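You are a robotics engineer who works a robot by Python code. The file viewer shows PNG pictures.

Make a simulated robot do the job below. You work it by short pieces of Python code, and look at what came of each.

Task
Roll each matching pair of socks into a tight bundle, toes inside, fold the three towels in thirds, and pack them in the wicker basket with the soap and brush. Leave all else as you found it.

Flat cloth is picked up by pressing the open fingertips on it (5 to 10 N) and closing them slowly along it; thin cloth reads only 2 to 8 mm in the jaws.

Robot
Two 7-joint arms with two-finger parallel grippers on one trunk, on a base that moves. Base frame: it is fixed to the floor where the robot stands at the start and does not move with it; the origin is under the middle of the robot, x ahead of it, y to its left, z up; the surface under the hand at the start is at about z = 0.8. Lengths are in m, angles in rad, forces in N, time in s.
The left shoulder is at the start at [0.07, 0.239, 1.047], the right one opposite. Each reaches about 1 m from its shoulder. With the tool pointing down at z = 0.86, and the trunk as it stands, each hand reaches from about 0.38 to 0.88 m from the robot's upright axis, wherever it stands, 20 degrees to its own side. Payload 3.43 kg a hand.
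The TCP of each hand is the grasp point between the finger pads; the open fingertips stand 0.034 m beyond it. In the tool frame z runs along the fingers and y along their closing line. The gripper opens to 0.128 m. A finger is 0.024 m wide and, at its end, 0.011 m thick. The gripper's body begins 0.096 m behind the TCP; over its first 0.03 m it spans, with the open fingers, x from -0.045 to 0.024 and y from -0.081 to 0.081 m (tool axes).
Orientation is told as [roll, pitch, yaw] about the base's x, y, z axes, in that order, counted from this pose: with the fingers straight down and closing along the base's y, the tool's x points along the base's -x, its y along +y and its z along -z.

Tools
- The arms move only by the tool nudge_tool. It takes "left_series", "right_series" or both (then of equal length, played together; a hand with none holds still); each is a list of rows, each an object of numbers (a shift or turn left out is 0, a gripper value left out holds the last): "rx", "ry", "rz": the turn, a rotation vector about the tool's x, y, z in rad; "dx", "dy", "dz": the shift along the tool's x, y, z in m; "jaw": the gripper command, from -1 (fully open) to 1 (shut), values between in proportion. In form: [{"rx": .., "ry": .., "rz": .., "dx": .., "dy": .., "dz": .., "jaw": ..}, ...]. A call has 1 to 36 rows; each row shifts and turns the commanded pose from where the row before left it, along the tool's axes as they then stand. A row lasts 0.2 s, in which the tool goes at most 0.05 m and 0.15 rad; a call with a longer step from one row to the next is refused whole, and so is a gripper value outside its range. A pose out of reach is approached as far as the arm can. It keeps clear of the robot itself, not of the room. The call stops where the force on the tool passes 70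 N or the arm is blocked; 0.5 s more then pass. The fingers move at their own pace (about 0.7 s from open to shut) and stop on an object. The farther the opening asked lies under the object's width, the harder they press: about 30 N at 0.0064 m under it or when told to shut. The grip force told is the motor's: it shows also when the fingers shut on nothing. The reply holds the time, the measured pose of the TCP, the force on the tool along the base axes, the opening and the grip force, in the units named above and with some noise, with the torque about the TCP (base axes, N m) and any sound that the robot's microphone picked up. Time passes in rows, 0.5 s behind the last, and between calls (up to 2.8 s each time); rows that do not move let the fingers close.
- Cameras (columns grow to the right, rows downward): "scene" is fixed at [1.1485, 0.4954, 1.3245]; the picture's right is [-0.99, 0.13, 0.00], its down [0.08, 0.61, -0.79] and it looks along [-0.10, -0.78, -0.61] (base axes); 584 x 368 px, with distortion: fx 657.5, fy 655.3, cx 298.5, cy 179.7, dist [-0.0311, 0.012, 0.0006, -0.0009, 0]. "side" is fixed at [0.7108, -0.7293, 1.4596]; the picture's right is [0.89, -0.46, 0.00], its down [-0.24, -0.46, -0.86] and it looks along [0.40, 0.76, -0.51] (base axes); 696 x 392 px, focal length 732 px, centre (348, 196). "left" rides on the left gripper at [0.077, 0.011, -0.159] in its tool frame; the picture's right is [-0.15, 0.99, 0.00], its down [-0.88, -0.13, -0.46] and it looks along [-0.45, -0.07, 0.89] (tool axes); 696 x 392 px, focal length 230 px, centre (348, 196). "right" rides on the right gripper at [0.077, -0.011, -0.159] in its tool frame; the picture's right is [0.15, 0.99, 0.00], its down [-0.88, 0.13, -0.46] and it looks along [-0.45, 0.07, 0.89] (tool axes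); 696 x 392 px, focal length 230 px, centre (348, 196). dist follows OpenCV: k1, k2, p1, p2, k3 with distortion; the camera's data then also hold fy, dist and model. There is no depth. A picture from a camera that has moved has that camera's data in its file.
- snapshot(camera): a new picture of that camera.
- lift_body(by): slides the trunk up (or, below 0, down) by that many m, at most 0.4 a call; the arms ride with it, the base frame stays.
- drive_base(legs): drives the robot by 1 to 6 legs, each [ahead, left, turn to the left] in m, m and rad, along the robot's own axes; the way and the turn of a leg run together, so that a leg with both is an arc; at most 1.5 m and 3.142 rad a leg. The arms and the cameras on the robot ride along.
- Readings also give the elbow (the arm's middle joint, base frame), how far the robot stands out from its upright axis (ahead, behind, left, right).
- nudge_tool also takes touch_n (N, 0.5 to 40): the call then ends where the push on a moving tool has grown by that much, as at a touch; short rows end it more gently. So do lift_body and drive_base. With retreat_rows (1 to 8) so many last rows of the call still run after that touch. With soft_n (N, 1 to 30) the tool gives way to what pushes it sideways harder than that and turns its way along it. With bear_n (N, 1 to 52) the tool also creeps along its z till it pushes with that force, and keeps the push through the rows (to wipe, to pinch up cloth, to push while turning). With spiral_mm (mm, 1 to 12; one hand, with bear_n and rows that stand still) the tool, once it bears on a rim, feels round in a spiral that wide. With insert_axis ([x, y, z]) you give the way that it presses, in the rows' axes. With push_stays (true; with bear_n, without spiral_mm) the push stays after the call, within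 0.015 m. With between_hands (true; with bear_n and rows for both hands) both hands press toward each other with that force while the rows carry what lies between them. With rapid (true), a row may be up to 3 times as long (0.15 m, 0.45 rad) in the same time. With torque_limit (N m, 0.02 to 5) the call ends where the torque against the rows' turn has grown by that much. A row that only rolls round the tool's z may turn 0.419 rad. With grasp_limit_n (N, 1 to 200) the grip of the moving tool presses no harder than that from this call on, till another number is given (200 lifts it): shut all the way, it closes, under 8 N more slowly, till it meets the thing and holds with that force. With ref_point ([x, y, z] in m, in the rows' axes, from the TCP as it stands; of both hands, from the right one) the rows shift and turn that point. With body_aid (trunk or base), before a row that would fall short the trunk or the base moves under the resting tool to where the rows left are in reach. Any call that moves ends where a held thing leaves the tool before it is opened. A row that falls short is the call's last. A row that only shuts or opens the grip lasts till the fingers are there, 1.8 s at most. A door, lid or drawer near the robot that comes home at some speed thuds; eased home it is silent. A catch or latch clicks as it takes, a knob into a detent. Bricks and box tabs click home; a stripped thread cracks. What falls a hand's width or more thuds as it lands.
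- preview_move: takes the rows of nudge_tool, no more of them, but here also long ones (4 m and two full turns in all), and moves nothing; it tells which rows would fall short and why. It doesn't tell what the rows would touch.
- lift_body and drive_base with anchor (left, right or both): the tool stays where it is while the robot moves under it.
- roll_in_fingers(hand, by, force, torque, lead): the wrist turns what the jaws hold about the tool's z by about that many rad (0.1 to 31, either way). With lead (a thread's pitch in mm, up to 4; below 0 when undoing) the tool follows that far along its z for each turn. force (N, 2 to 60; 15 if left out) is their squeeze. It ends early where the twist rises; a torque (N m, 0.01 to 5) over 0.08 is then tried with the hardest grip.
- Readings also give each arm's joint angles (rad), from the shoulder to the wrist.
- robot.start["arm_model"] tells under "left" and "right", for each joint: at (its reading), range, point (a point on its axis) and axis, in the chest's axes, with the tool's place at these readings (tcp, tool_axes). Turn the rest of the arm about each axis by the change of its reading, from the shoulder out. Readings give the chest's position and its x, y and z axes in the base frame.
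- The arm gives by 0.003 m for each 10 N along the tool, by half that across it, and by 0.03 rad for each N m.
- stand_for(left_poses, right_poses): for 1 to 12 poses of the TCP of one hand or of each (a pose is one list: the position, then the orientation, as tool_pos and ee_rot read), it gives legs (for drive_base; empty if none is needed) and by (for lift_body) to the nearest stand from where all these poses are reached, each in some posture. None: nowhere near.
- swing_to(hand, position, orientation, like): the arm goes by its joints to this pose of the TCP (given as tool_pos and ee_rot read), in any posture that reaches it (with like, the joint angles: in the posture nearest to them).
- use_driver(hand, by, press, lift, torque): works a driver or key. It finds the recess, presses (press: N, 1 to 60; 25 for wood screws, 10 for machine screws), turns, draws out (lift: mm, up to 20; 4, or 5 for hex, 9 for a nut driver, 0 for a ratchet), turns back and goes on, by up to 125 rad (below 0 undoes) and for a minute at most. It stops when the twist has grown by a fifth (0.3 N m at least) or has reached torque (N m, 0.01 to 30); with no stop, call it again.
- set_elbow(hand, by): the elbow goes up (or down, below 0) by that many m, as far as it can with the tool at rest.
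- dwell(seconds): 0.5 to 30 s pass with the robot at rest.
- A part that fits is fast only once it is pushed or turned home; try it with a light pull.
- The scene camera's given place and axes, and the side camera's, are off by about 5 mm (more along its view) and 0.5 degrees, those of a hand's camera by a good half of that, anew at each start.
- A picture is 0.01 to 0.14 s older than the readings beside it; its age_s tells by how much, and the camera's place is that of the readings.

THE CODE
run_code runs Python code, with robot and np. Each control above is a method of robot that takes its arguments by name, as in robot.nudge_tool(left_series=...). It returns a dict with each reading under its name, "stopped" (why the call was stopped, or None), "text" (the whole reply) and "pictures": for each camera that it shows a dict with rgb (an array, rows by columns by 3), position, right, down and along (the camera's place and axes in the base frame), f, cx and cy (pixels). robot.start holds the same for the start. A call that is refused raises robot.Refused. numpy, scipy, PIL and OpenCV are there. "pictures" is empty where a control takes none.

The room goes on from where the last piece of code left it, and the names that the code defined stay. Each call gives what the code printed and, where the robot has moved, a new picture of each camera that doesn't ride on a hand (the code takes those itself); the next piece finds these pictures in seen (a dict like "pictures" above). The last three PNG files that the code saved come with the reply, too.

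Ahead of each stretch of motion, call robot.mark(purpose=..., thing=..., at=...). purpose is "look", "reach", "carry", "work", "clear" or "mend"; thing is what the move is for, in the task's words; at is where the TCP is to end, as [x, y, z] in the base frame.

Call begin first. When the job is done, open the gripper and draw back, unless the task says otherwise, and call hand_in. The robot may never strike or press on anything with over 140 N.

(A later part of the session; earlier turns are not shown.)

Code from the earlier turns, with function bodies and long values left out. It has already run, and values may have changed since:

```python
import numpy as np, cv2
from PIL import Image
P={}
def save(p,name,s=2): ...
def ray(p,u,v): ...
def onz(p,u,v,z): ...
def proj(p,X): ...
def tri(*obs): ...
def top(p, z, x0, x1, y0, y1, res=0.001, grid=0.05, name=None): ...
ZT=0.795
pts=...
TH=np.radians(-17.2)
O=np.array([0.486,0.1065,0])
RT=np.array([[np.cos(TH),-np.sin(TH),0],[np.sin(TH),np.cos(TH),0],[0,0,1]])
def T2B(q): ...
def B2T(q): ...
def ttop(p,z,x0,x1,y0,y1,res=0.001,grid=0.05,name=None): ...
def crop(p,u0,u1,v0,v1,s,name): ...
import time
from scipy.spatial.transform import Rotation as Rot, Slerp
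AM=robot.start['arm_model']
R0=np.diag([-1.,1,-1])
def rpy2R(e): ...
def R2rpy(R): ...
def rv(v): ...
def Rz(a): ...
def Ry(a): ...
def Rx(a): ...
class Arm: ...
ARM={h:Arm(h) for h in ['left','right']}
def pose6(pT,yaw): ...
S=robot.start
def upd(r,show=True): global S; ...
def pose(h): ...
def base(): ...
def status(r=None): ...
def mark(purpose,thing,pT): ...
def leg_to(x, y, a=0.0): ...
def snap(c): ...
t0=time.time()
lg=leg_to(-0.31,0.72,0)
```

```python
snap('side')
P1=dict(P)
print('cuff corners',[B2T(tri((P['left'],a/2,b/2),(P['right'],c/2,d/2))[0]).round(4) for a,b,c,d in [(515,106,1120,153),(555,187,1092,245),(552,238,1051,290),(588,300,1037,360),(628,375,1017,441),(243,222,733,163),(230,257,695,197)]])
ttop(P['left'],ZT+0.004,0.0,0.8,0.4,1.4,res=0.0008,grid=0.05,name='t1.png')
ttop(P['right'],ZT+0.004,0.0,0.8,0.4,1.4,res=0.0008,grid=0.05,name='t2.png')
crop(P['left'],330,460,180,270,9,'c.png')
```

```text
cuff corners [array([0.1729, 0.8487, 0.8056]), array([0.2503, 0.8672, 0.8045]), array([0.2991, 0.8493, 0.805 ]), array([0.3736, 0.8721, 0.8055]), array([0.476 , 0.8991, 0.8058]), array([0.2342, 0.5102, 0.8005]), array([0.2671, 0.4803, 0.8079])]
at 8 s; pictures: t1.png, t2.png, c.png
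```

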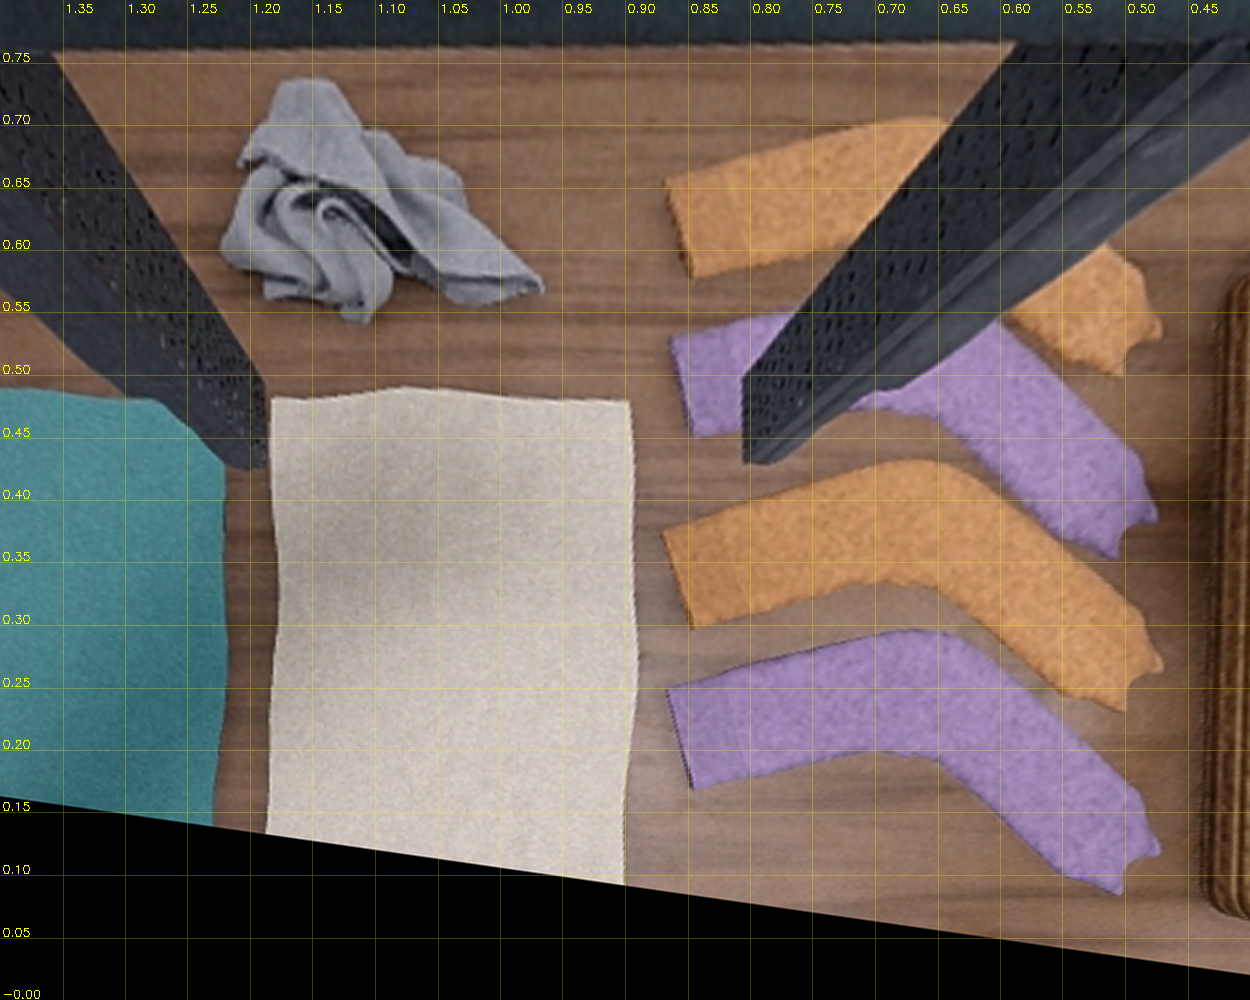

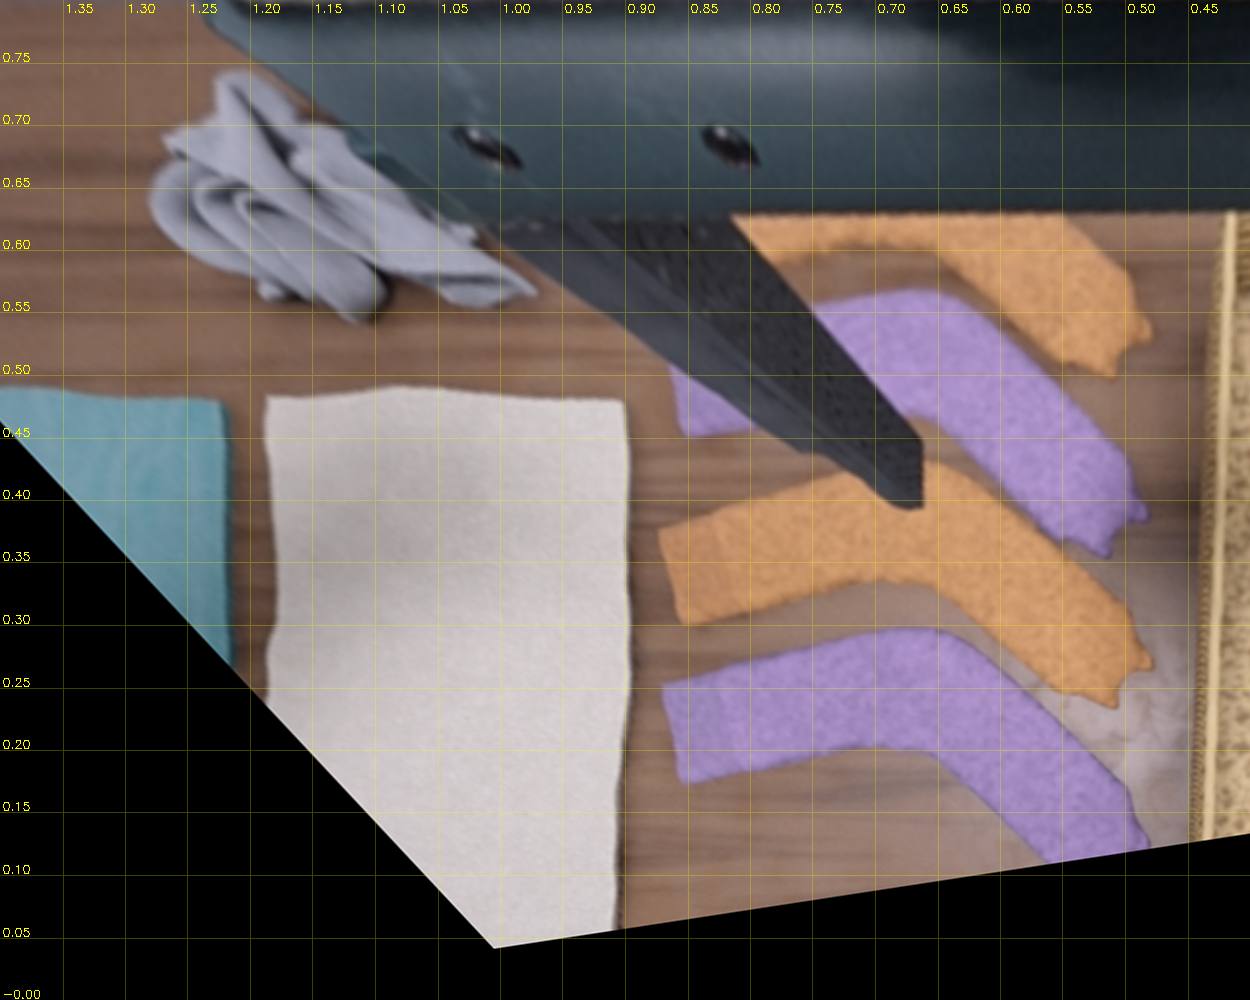

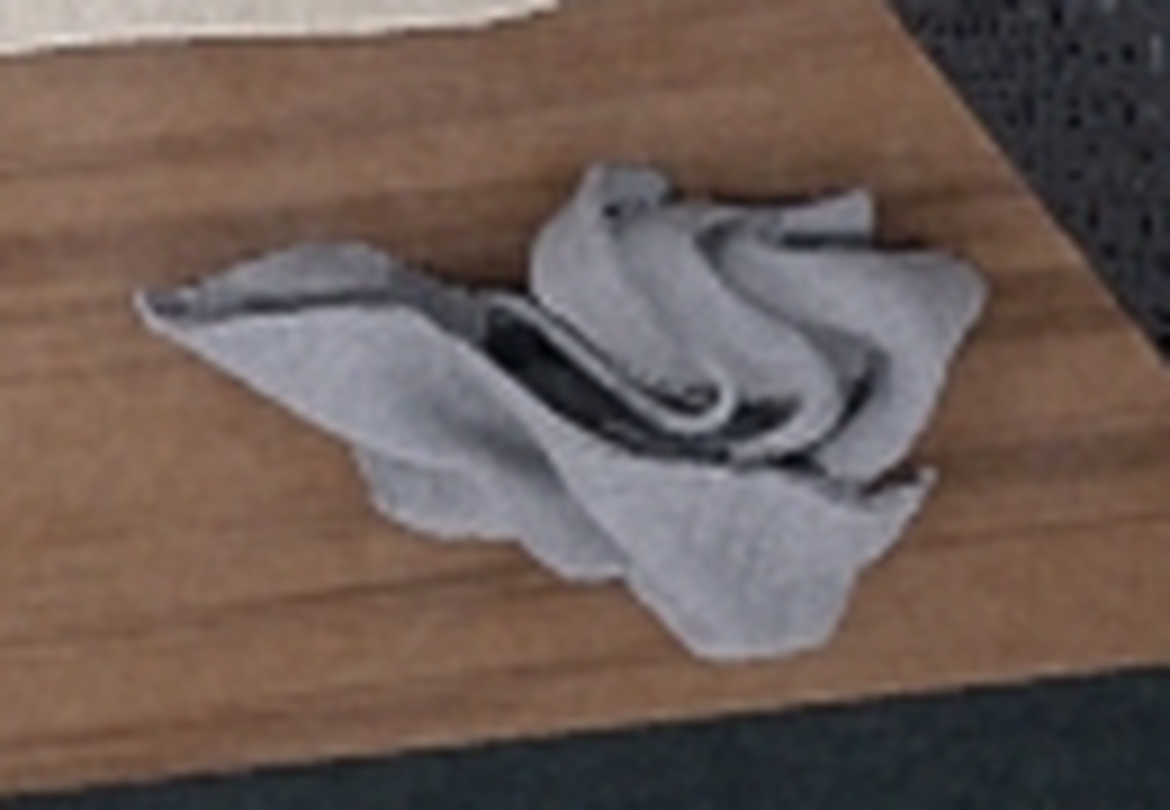

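```python
ZT=0.80
print('rim',[B2T(onz(P['right'],u/2,v/2,0.92)).round(3) for u,v in [(668,10),(635,270),(607,480),(57,10),(215,455),(330,472)]])
print('rim L',[B2T(onz(P['left'],u/2,v/2,0.92)).round(3) for u,v in [(250,524),(10,195),(5,548)]])
def dn(yaw=0,tilt=0,side=0):
    # tool down; tilt>0 leans the fingers away from the camera side; degrees
    return Rz(np.radians(yaw))@Ry(-np.radians(tilt))@Rx(np.radians(side))@R0
def J(g): return float(np.clip(1-2*g/0.128,-1,1))
from scipy.interpolate import CubicSpline,PchipInterpolator
def ease(n,a=0.25):
    t=np.arange(1,n+1)/n
    if a<=0: return t
    v=1/(1-a)
    return np.where(t<a,v*t*t/(2*a),np.where(t>1-a,1-v*(1-t)**2/(2*a),v*(t-a/2)))
def dense(keys,m=400):
    # keys: list of (p,R,gap); smooth curve through them
    ps=np.array([k[0] for k in keys],float);Rs=Rot.from_matrix([k[1] for k in keys])
    d=[max(np.linalg.norm(ps[i+1]-ps[i])/0.05,(Rs[i].inv()*Rs[i+1]).magnitude()/0.15,1e-3) for i in range(len(keys)-1)]
    s=np.r_[0,np.cumsum(d)];u=np.linspace(0,s[-1],m)
    pp=PchipInterpolator(s,ps)(u);RR=Slerp(s,Rs)(u)
    g=None if keys[-1][2] is None else np.interp(u,s,[k[2] for k in keys])
    c=np.r_[0,np.cumsum(np.maximum(np.maximum(np.linalg.norm(np.diff(pp,axis=0),axis=1)/0.05,(RR[:-1].inv()*RR[1:]).magnitude()/0.15),1e-6))]
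    return c,pp,RR,g
def sample(D,f):
    c,pp,RR,g=D;x=np.clip(np.asarray(f)*c[-1],0,c[-1])
    p=np.stack([np.interp(x,c,pp[:,i]) for i in range(3)],1);R=Slerp(c,RR)(x).as_matrix()
    gg=[None]*len(x) if g is None else np.interp(x,c,g)
    return [(p[i],R[i],gg[i]) for i in range(len(x))]
def to_rows(start,seq):
    p,R=start[:2];rows=[]
    for q,Q,g in seq:
        d=R.T@(np.asarray(q)-p);w=Rot.from_matrix(R.T@Q).as_rotvec()
        r=dict(dx=float(d[0]),dy=float(d[1]),dz=float(d[2]),rx=float(w[0]),ry=float(w[1]),rz=float(w[2]))
        if g is not None: r['jaw']=J(g)
        rows.append(r);p,R=np.asarray(q),Q
    return rows
GAP={'left':0.128,'right':0.128}
def plan(left=None,right=None,speed=0.9,n=None,a=0.2):
    D={}
    for h,keys in(('left',left),('right',right)):
        if keys is None: continue
        p,R=pose(h);ks=[(p,R,GAP[h])];anyg=any(len(k)>2 and k[2] is not None for k in keys)
        for k in keys:
            g=k[2] if len(k)>2 and k[2] is not None else ks[-1][2]
            ks.append((np.array(k[0],float),ks[-1][1] if k[1] is None else k[1],g))
        if not anyg: ks=[(x,y,None) for x,y,_ in ks]
        D[h]=dense(ks)
    if n is None: n=max(2,int(np.ceil(max(d[0][-1] for d in D.values())/speed/(1-a))))
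    return {h:sample(D[h],ease(n,a)) for h in D}
def series(seqs): return {h+'_series':to_rows(pose(h),s) for h,s in seqs.items()}
def pv(seqs):
    ser=series(seqs);n=len(next(iter(ser.values())))
    if n>36:
        k=int(np.ceil(n/36));ser=series({h:s[::-1][::k][::-1] for h,s in seqs.items()})
    r=robot.preview_move(**ser);print('preview',n,'rows:',r['text']);return r
LOG=[]
def run(seqs,show=True,**kw):
    ser=series(seqs);n=len(next(iter(ser.values())))
    k=int(np.ceil(n/36));m=int(np.ceil(n/k))
    for i in range(0,n,m):
        r=robot.nudge_tool(**{h:s[i:i+m] for h,s in ser.items()},**kw);upd(r,False);LOG.append({k:v for k,v in r.items() if k!='pictures'})
        if r['stopped']: break
    for h,s in seqs.items():
        gs=[x[2] for x in s if x[2] is not None]
        if gs: GAP[h]=gs[-1]
    if show: status(r)
    return r
def go(left=None,right=None,speed=0.9,n=None,a=0.2,show=True,**kw): return run(plan(left,right,speed,n,a),show,**kw)
# sock masks
def masks(p,z,x0=0.0,x1=0.8,y0=0.4,y1=1.0,res=0.001):
    im=ttop(p,z,x0,x1,y0,y1,res,grid=0);hsv=cv2.cvtColor(im,cv2.COLOR_RGB2HSV)
    pur=(hsv[...,0]>120)&(hsv[...,0]<150)&(hsv[...,1]>50)&(hsv[...,2]>110)
    org=(hsv[...,0]>9)&(hsv[...,0]<18)&(hsv[...,1]>105)&(hsv[...,2]>175)
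    return pur,org
for c in('left','right'):
    pur,org=masks(P[c],0.805)
    for nm,m in(('pur',pur),('org',org)):
        for y in(0.84,0.82,0.78,0.58,0.54,0.52):
            col=m[:,int(round((1.0-y)/0.001))].astype(int);e=np.flatnonzero(np.diff(np.r_[0,col,0]));xs=(0.8-e*0.001).reshape(-1,2)
            print(c,nm,y,[(round(b,3),round(a,3),round((a+b)/2,3)) for a,b in xs[::-1] if a-b>0.03])
```

```text
rim [array([0.161, 0.448, 0.92 ]), array([0.316, 0.443, 0.92 ]), array([0.514, 0.434, 0.92 ]), array([0.215, 0.089, 0.92 ]), array([0.54, 0.08, 0.92]), array([0.544, 0.18 , 0.92 ])]
rim L [array([0.558, 0.428, 0.92 ]), array([0.187, 0.438, 0.92 ]), array([0.552, 0.099, 0.92 ])]
left pur 0.84 [(np.float64(0.171), np.float64(0.255), np.float64(0.213)), (np.float64(0.45), np.float64(0.53), np.float64(0.49))]
left pur 0.82 [(np.float64(0.176), np.float64(0.262), np.float64(0.219)), (np.float64(0.454), np.float64(0.535), np.float64(0.495))]
left pur 0.78 [(np.float64(0.184), np.float64(0.272), np.float64(0.228))]
left pur 0.58 [(np.float64(0.124), np.float64(0.243), np.float64(0.184)), (np.float64(0.391), np.float64(0.513), np.float64(0.452))]
left pur 0.54 [(np.float64(0.098), np.float64(0.206), np.float64(0.152)), (np.float64(0.365), np.float64(0.471), np.float64(0.418))]
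left pur 0.52 [(np.float64(0.089), np.float64(0.187), np.float64(0.138)), (np.float64(0.355), np.float64(0.452), np.float64(0.404))]
left org 0.84 [(np.float64(0.597), np.float64(0.635), np.float64(0.616))]
left org 0.82 [(np.float64(0.352), np.float64(0.39), np.float64(0.371)), (np.float64(0.603), np.float64(0.663), np.float64(0.633))]
left org 0.78 [(np.float64(0.317), np.float64(0.399), np.float64(0.358)), (np.float64(0.591), np.float64(0.675), np.float64(0.633))]
left org 0.58 [(np.float64(0.269), np.float64(0.378), np.float64(0.324))]
left org 0.54 [(np.float64(0.243), np.float64(0.346), np.float64(0.294)), (np.float64(0.511), np.float64(0.583), np.float64(0.547))]
left org 0.52 [(np.float64(0.238), np.float64(0.33), np.float64(0.284)), (np.float64(0.502), np.float64(0.594), np.float64(0.548))]
right pur 0.84 [(np.float64(0.175), np.float64(0.257), np.float64(0.216)), (np.float64(0.448), np.float64(0.494), np.float64(0.471))]
right pur 0.82 [(np.float64(0.18), np.float64(0.263), np.float64(0.222)), (np.float64(0.451), np.float64(0.481), np.float64(0.466))]
right pur 0.78 [(np.float64(0.186), np.float64(0.275), np.float64(0.231))]
right pur 0.58 [(np.float64(0.129), np.float64(0.248), np.float64(0.188)), (np.float64(0.391), np.float64(0.514), np.float64(0.452))]
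right pur 0.54 [(np.float64(0.113), np.float64(0.21), np.float64(0.162)), (np.float64(0.365), np.float64(0.473), np.float64(0.419))]
right pur 0.52 [(np.float64(0.116), np.float64(0.191), np.float64(0.154)), (np.float64(0.353), np.float64(0.453), np.float64(0.403))]
right org 0.84 [(np.float64(0.301), np.float64(0.378), np.float64(0.34))]
right org 0.82 [(np.float64(0.307), np.float64(0.386), np.float64(0.347))]
right org 0.78 [(np.float64(0.317), np.float64(0.399), np.float64(0.358))]
right org 0.58 [(np.float64(0.271), np.float64(0.379), np.float64(0.325)), (np.float64(0.534), np.float64(0.618), np.float64(0.576))]
right org 0.54 [(np.float64(0.246), np.float64(0.347), np.float64(0.296)), (np.float64(0.508), np.float64(0.608), np.float64(0.558))]
right org 0.52 [(np.float64(0.238), np.float64(0.327), np.float64(0.282)), (np.float64(0.5), np.float64(0.592), np.float64(0.546))]
at 8 s; pictures: none, as the robot has not moved
```

```python
TIP=0.034
mark('reach','socks',[0.495,0.82,0.88])
c0=S['clock']
upd(robot.drive_base(legs=[leg_to(-0.255,0.70,0)]));print('dt',S['clock']-c0)
sq=plan(left=[([0.49,0.84,0.98],dn(12),0.055),([0.495,0.82,0.875],dn(13),0.05)],right=[([0.41,0.54,1.0],dn(-32),0.055),([0.418,0.54,0.875],dn(-38),0.05)])
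pv(sq)
```

```text
left p [0.379  0.9845 1.1882] rpy [0. 0. 0.] F [-0.2  0.6  0.2] gap 0.128 grip 0.0 q [ 2.14  0.71 -1.86  1.52  1.98 -1.69  0.77]
right p [0.3708 0.4614 1.1088] rpy [0.  0.1 0. ] F [-0.3 -0.2  0.4] gap 0.128 grip 0.1 q [ 1.87  0.71 -1.62  1.66 -1.33  1.69 -2.18]
t 10.0 base [-0.254  0.7    0.001] chest z 1.1972
dt 1.9000000000000004
preview 11 rows: every row is in reach
at 10 s; pictures: scene, side
```

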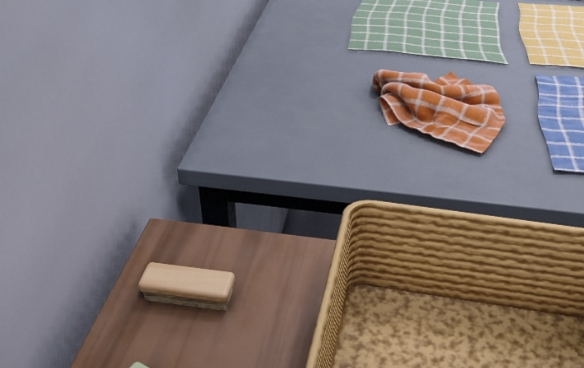

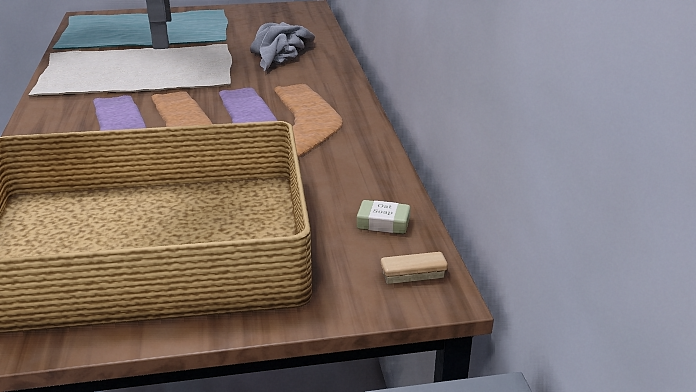

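```python
sq=plan(left=[([0.49,0.84,0.98],dn(12),0.055),([0.495,0.82,0.855],dn(13),0.05)],right=[([0.41,0.54,1.0],dn(-32),0.055),([0.418,0.54,0.855],dn(-38),0.05)])
run(sq)
def both(s=2):
    save(snap('left'),'left.png',s);save(snap('right'),'right.png',s)
both()
```

```text
> left joints allow a turn about the tool's z of: [4.014, -2.094]
  > right joints allow a turn about the tool's z of: [4.363, -1.396]
left p [0.4942 0.8196 0.856 ] rpy [ 0.1  0.3 13. ] F [-0.1 -0.1  0. ] gap 0.051 grip 0.0 q [ 1.6   0.27 -1.97  1.1   1.78 -1.24  1.01]
right p [0.4174 0.5399 0.8561] rpy [  0.2   0.  -38. ] F [-0.4  0.2  0.2] gap 0.051 grip 0.1 q [ 1.54  0.5  -1.8   1.5  -1.59  1.32 -1.47]
t 13.8 base [-0.253  0.7    0.001] chest z 1.198
at 14 s; pictures: scene, side, left.png, right.png
```

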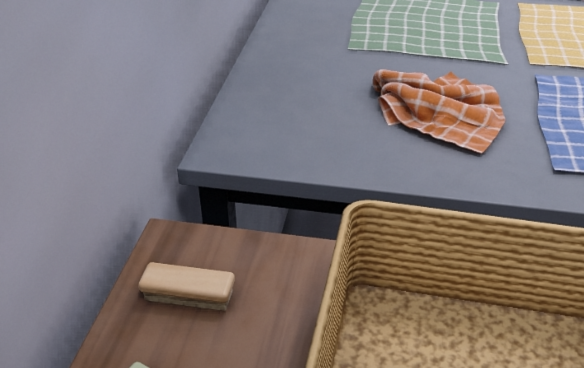

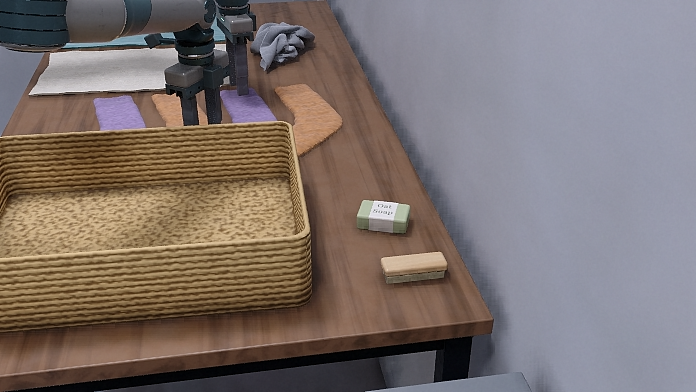

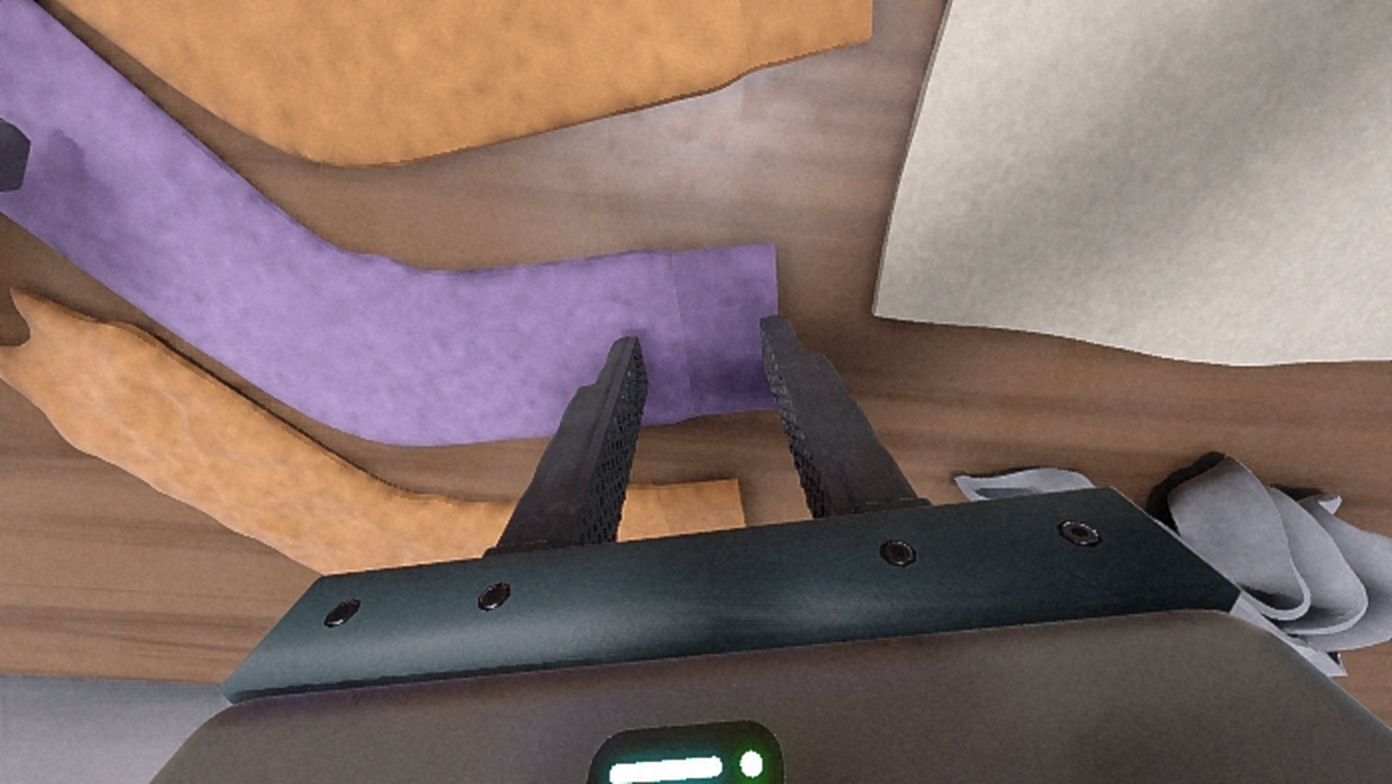

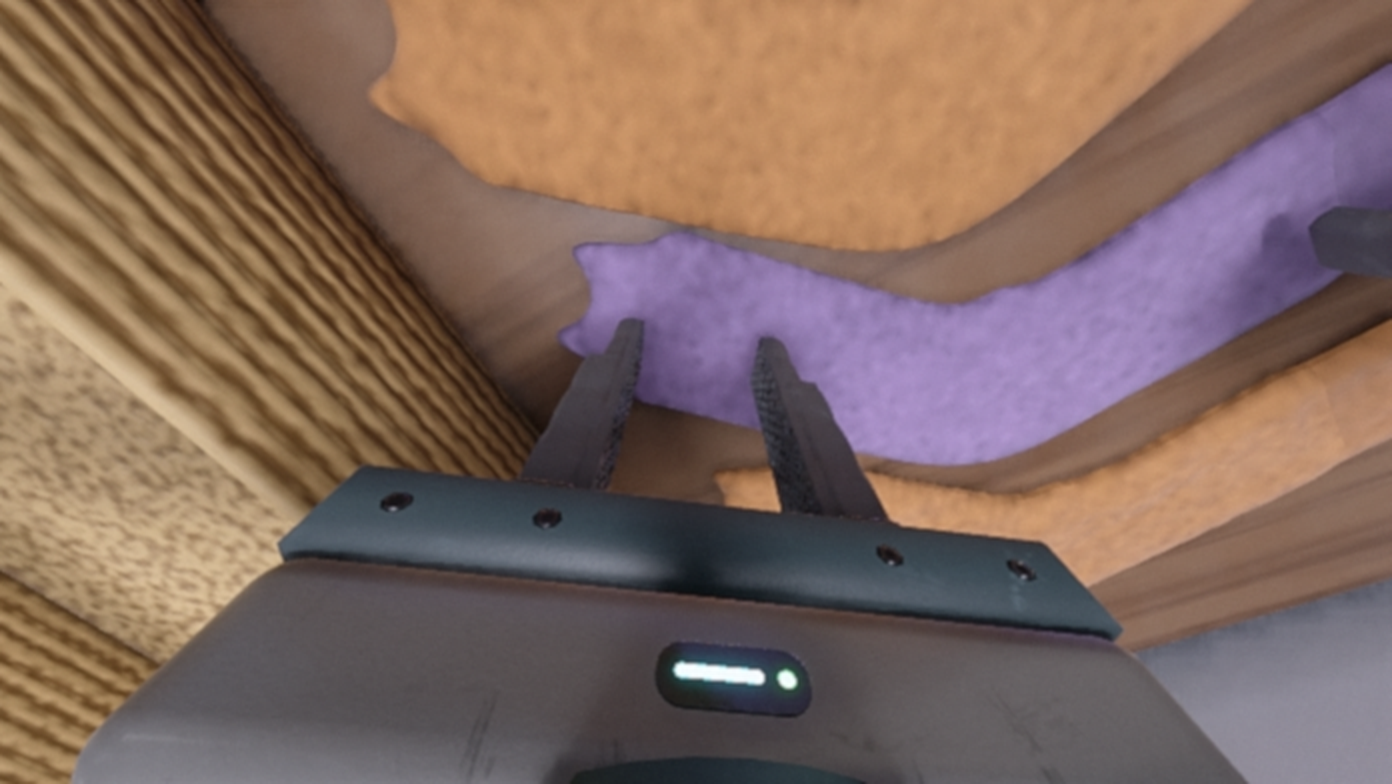

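```python
mark('reach','socks',[0.495,0.82,0.837])
rows=[dict(dz=0.006),dict(dz=0.005),dict(dz=0.002)]+[dict(dz=0.0)]*5
upd(robot.nudge_tool(left_series=rows,right_series=rows,bear_n=7))
def close_rows(g0,n=8,hold=2): return [dict(jaw=J(g0*(1-(i+1)/n))) for i in range(n)]+[dict(jaw=1.0)]*hold
rows=close_rows(0.05)
upd(robot.nudge_tool(left_series=rows,right_series=rows,bear_n=7));GAP['left']=GAP['right']=0
both()
```

```text
> left joints allow a turn about the tool's z of: [4.014, -2.094]
  > right joints allow a turn about the tool's z of: [4.538, -1.396]
left p [0.4944 0.8198 0.8364] rpy [ 0.1  0.2 13. ] F [-1.5 -0.6  6.9] gap 0.0497 grip 0.1 q [ 1.57  0.26 -1.96  1.07  1.76 -1.23  1.  ]
right p [0.418  0.5402 0.8365] rpy [  0.2   0.  -37.8] F [-0.7 -0.   7.4] gap 0.0484 grip 0.8 q [ 1.51  0.49 -1.8   1.48 -1.61  1.3  -1.48]
t 16.0 base [-0.253  0.7    0.001] chest z 1.198
  > left joints allow a turn about the tool's z of: [4.014, -2.094]
  > right joints allow a turn about the tool's z of: [4.538, -1.396]
left p [0.4941 0.819  0.8366] rpy [ 0.1  0.  12.8] F [-0.9 -1.   5.8] gap 0.0057 grip 3.1 q [ 1.56  0.26 -1.96  1.07  1.75 -1.23  1.  ]
right p [0.4179 0.5409 0.8365] rpy [  0.6   0.  -38. ] F [-1.1  1.9  7.9] gap 0.004 grip 29.6 q [ 1.5   0.49 -1.8   1.48 -1.61  1.29 -1.48]
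t 24.6 base [-0.253  0.7    0.001] chest z 1.1981
at 25 s; pictures: scene, side, left.png, right.png
```

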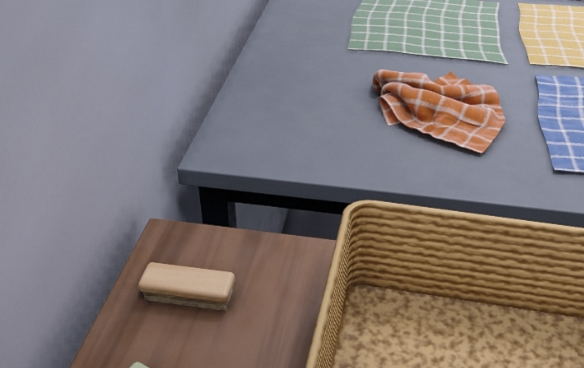

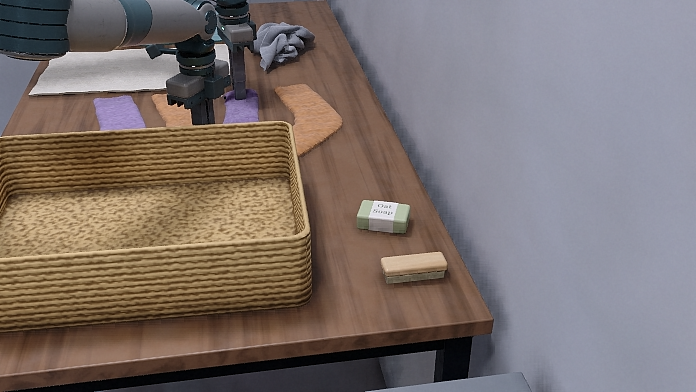

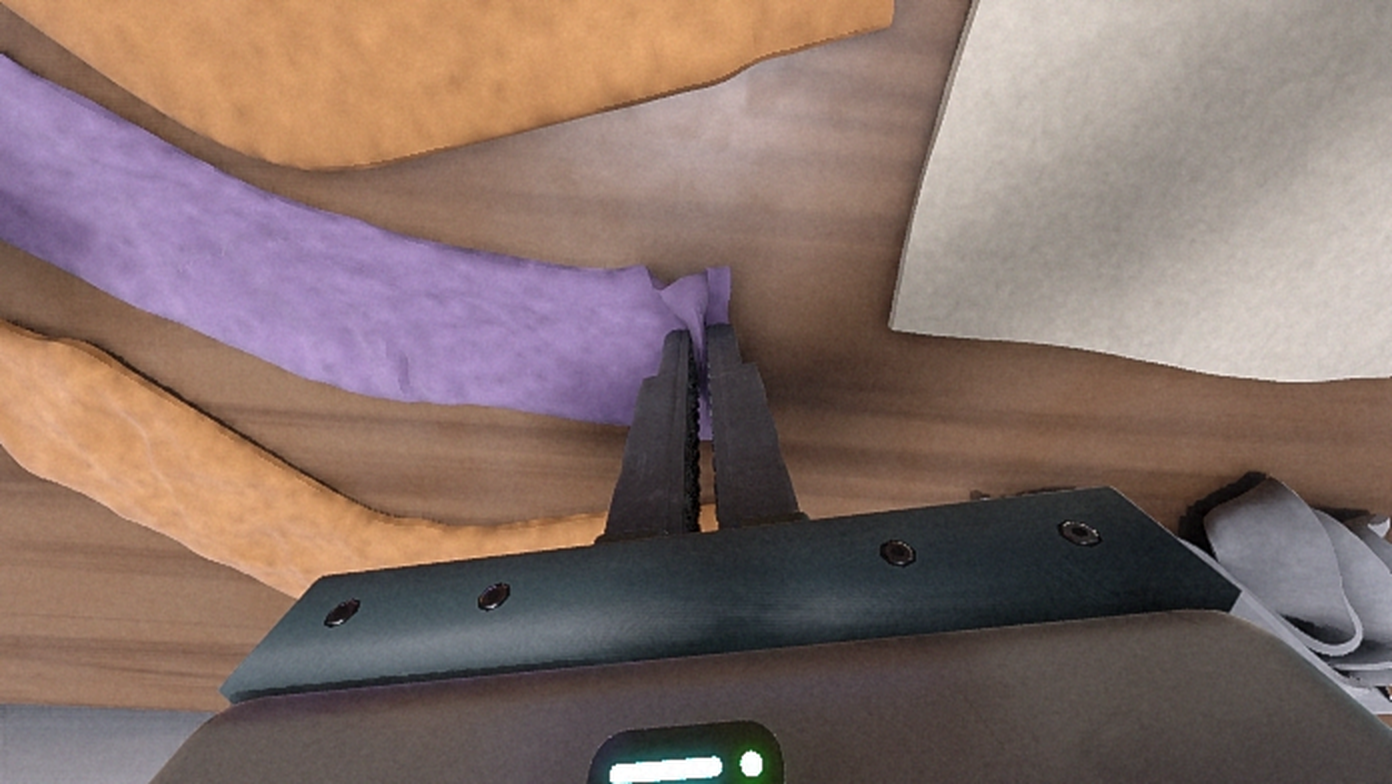

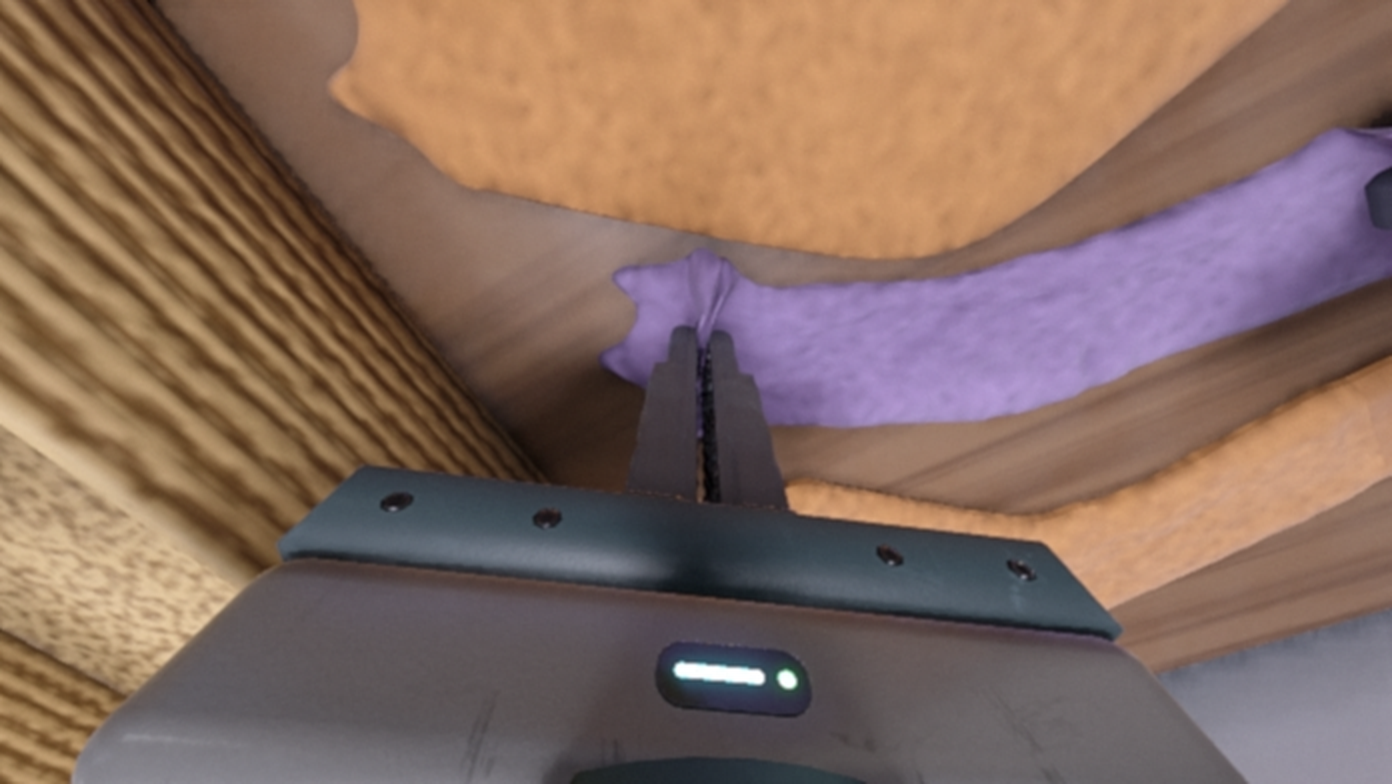

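```python
def ud(yaw): return np.array([-np.sin(np.radians(yaw)),np.cos(np.radians(yaw)),0])
Lt=np.array([0.220,0.822,0.845])-0.016*ud(13);Rt=np.array([0.153,0.537,0.845])+0.020*ud(-39)
mark('carry','socks',Lt)
pl=pose('left')[0];pr=pose('right')[0]
go(left=[(pl+[0,-0.004,0.04],None,0),(pl+[-0.06,-0.008,0.085],None),(Lt+[0.07,0.004,0.075],None),(Lt+[0.015,0,0.025],None),(Lt,dn(13))],
   right=[(pr+[0.003,0.004,0.04],None,0),(pr+[-0.055,0.008,0.085],None),(Rt+[0.07,-0.004,0.075],None),(Rt+[0.015,0,0.025],None),(Rt,dn(-39))],speed=0.6)
both()
```

```text
> left joints allow a turn about the tool's z of: [4.887, -1.222]
  > right joints allow a turn about the tool's z of: [3.84, -2.269]
left p [0.2234 0.8064 0.8423] rpy [ 0.1  0.1 13.2] F [-0.4 -0.3  0.4] gap 0.0042 grip 29.7 q [ 1.68  0.48 -2.07  2.12  1.41 -1.14  1.88]
right p [0.1655 0.552  0.8429] rpy [ -0.5  -0.1 -39. ] F [0.  0.2 0.9] gap 0.004 grip 29.9 q [ 1.49  0.65 -1.87  2.32 -1.86  1.37 -0.75]
t 28.2 base [-0.253  0.7    0.001] chest z 1.198
at 28 s; pictures: scene, side, left.png, right.png
```

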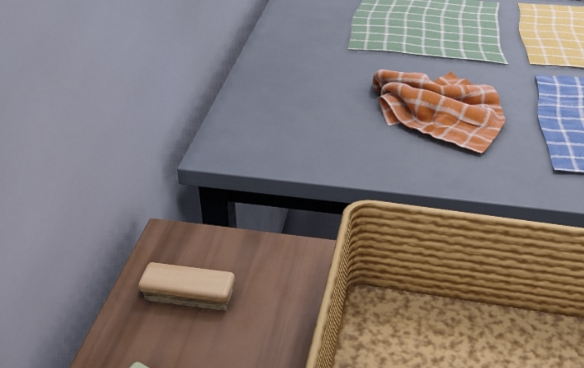

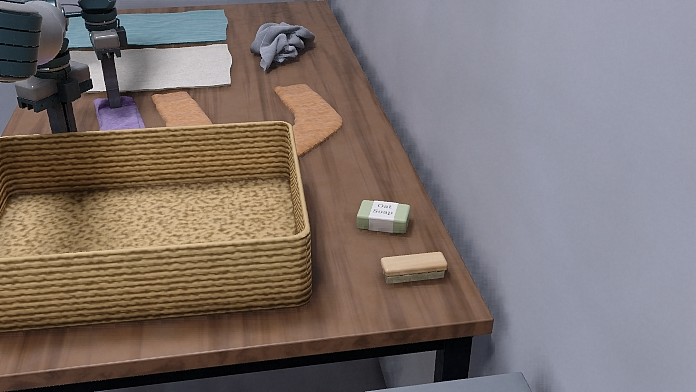

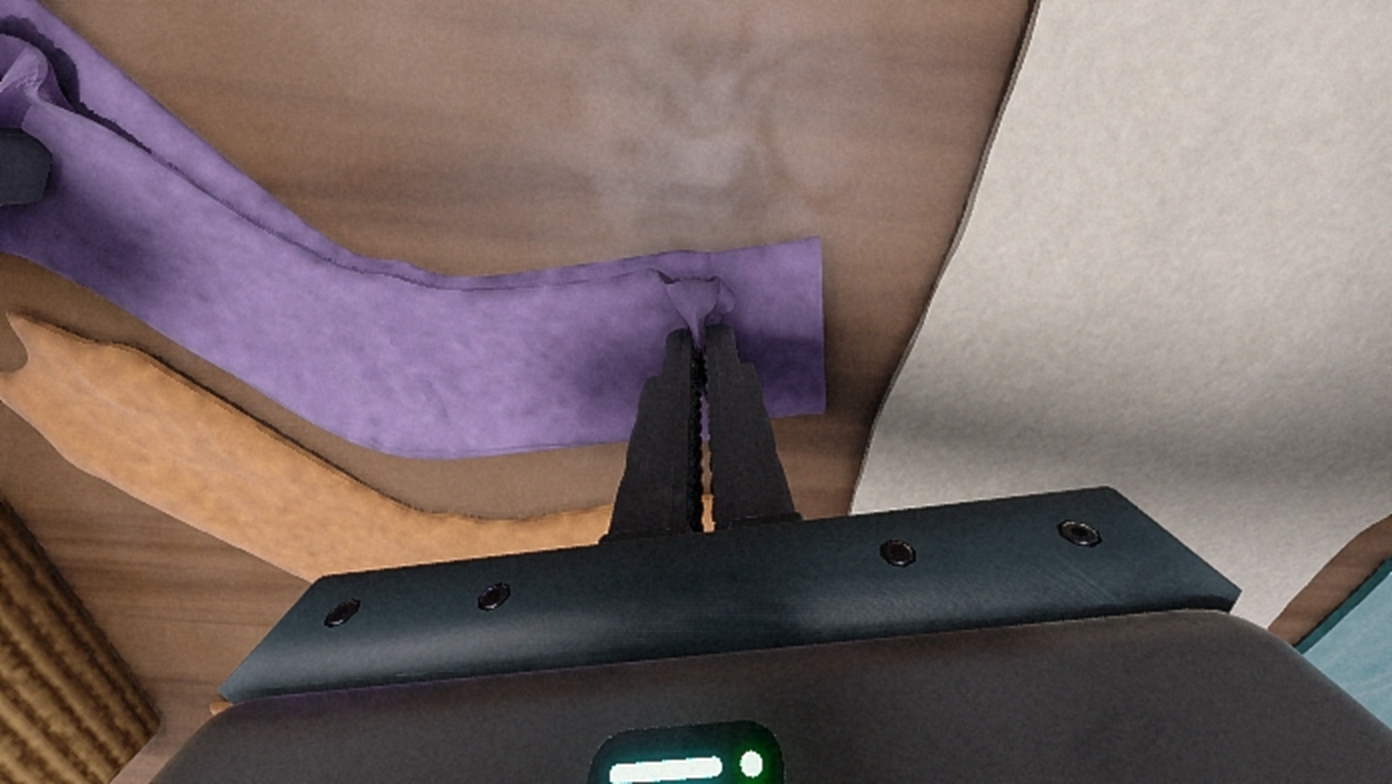

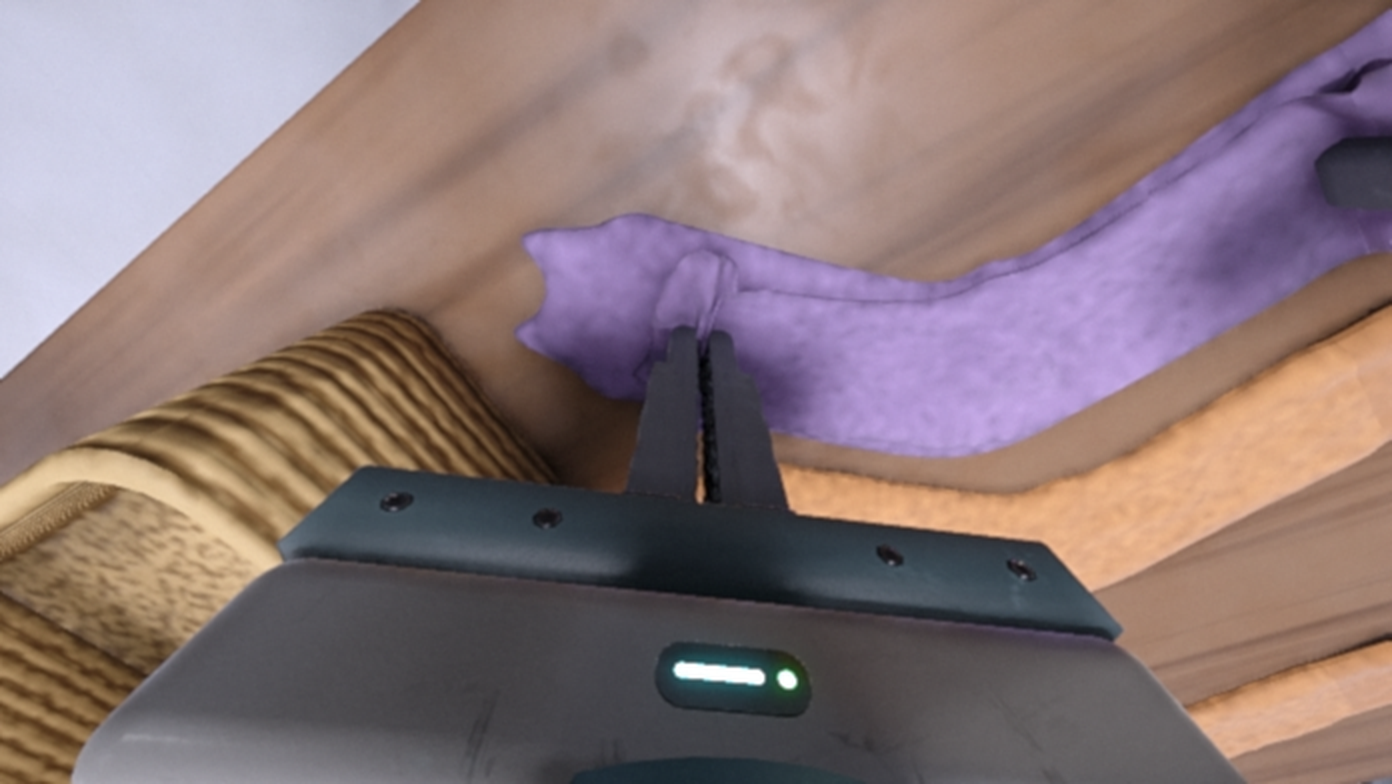

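```python
mark('clear','socks',[0.22,0.82,0.86])
go(left=[([0.220,0.820,0.843],dn(13),0.045),([0.220,0.820,0.856],None,0.052)],right=[([0.153,0.540,0.843],dn(-39),0.045),([0.153,0.540,0.865],None,0.06)],n=6,a=0.1)
both()
```

```text
> left joints allow a turn about the tool's z of: [4.887, -1.222]
  > right joints allow a turn about the tool's z of: [3.84, -2.269]
left p [0.2197 0.8196 0.8553] rpy [-0.1 -0.2 13.2] F [-0.4 -0.  -0.3] gap 0.0521 grip 0.0 q [ 1.7   0.52 -2.07  2.16  1.41 -1.14  1.87]
right p [0.1532 0.5392 0.8647] rpy [  0.    0.4 -39. ] F [-0.5  0.3  0.4] gap 0.0607 grip 0.1 q [ 1.52  0.7  -1.86  2.38 -1.83  1.38 -0.74]
t 30.0 base [-0.253  0.7    0.001] chest z 1.2019
at 30 s; pictures: scene, side, left.png, right.png
```

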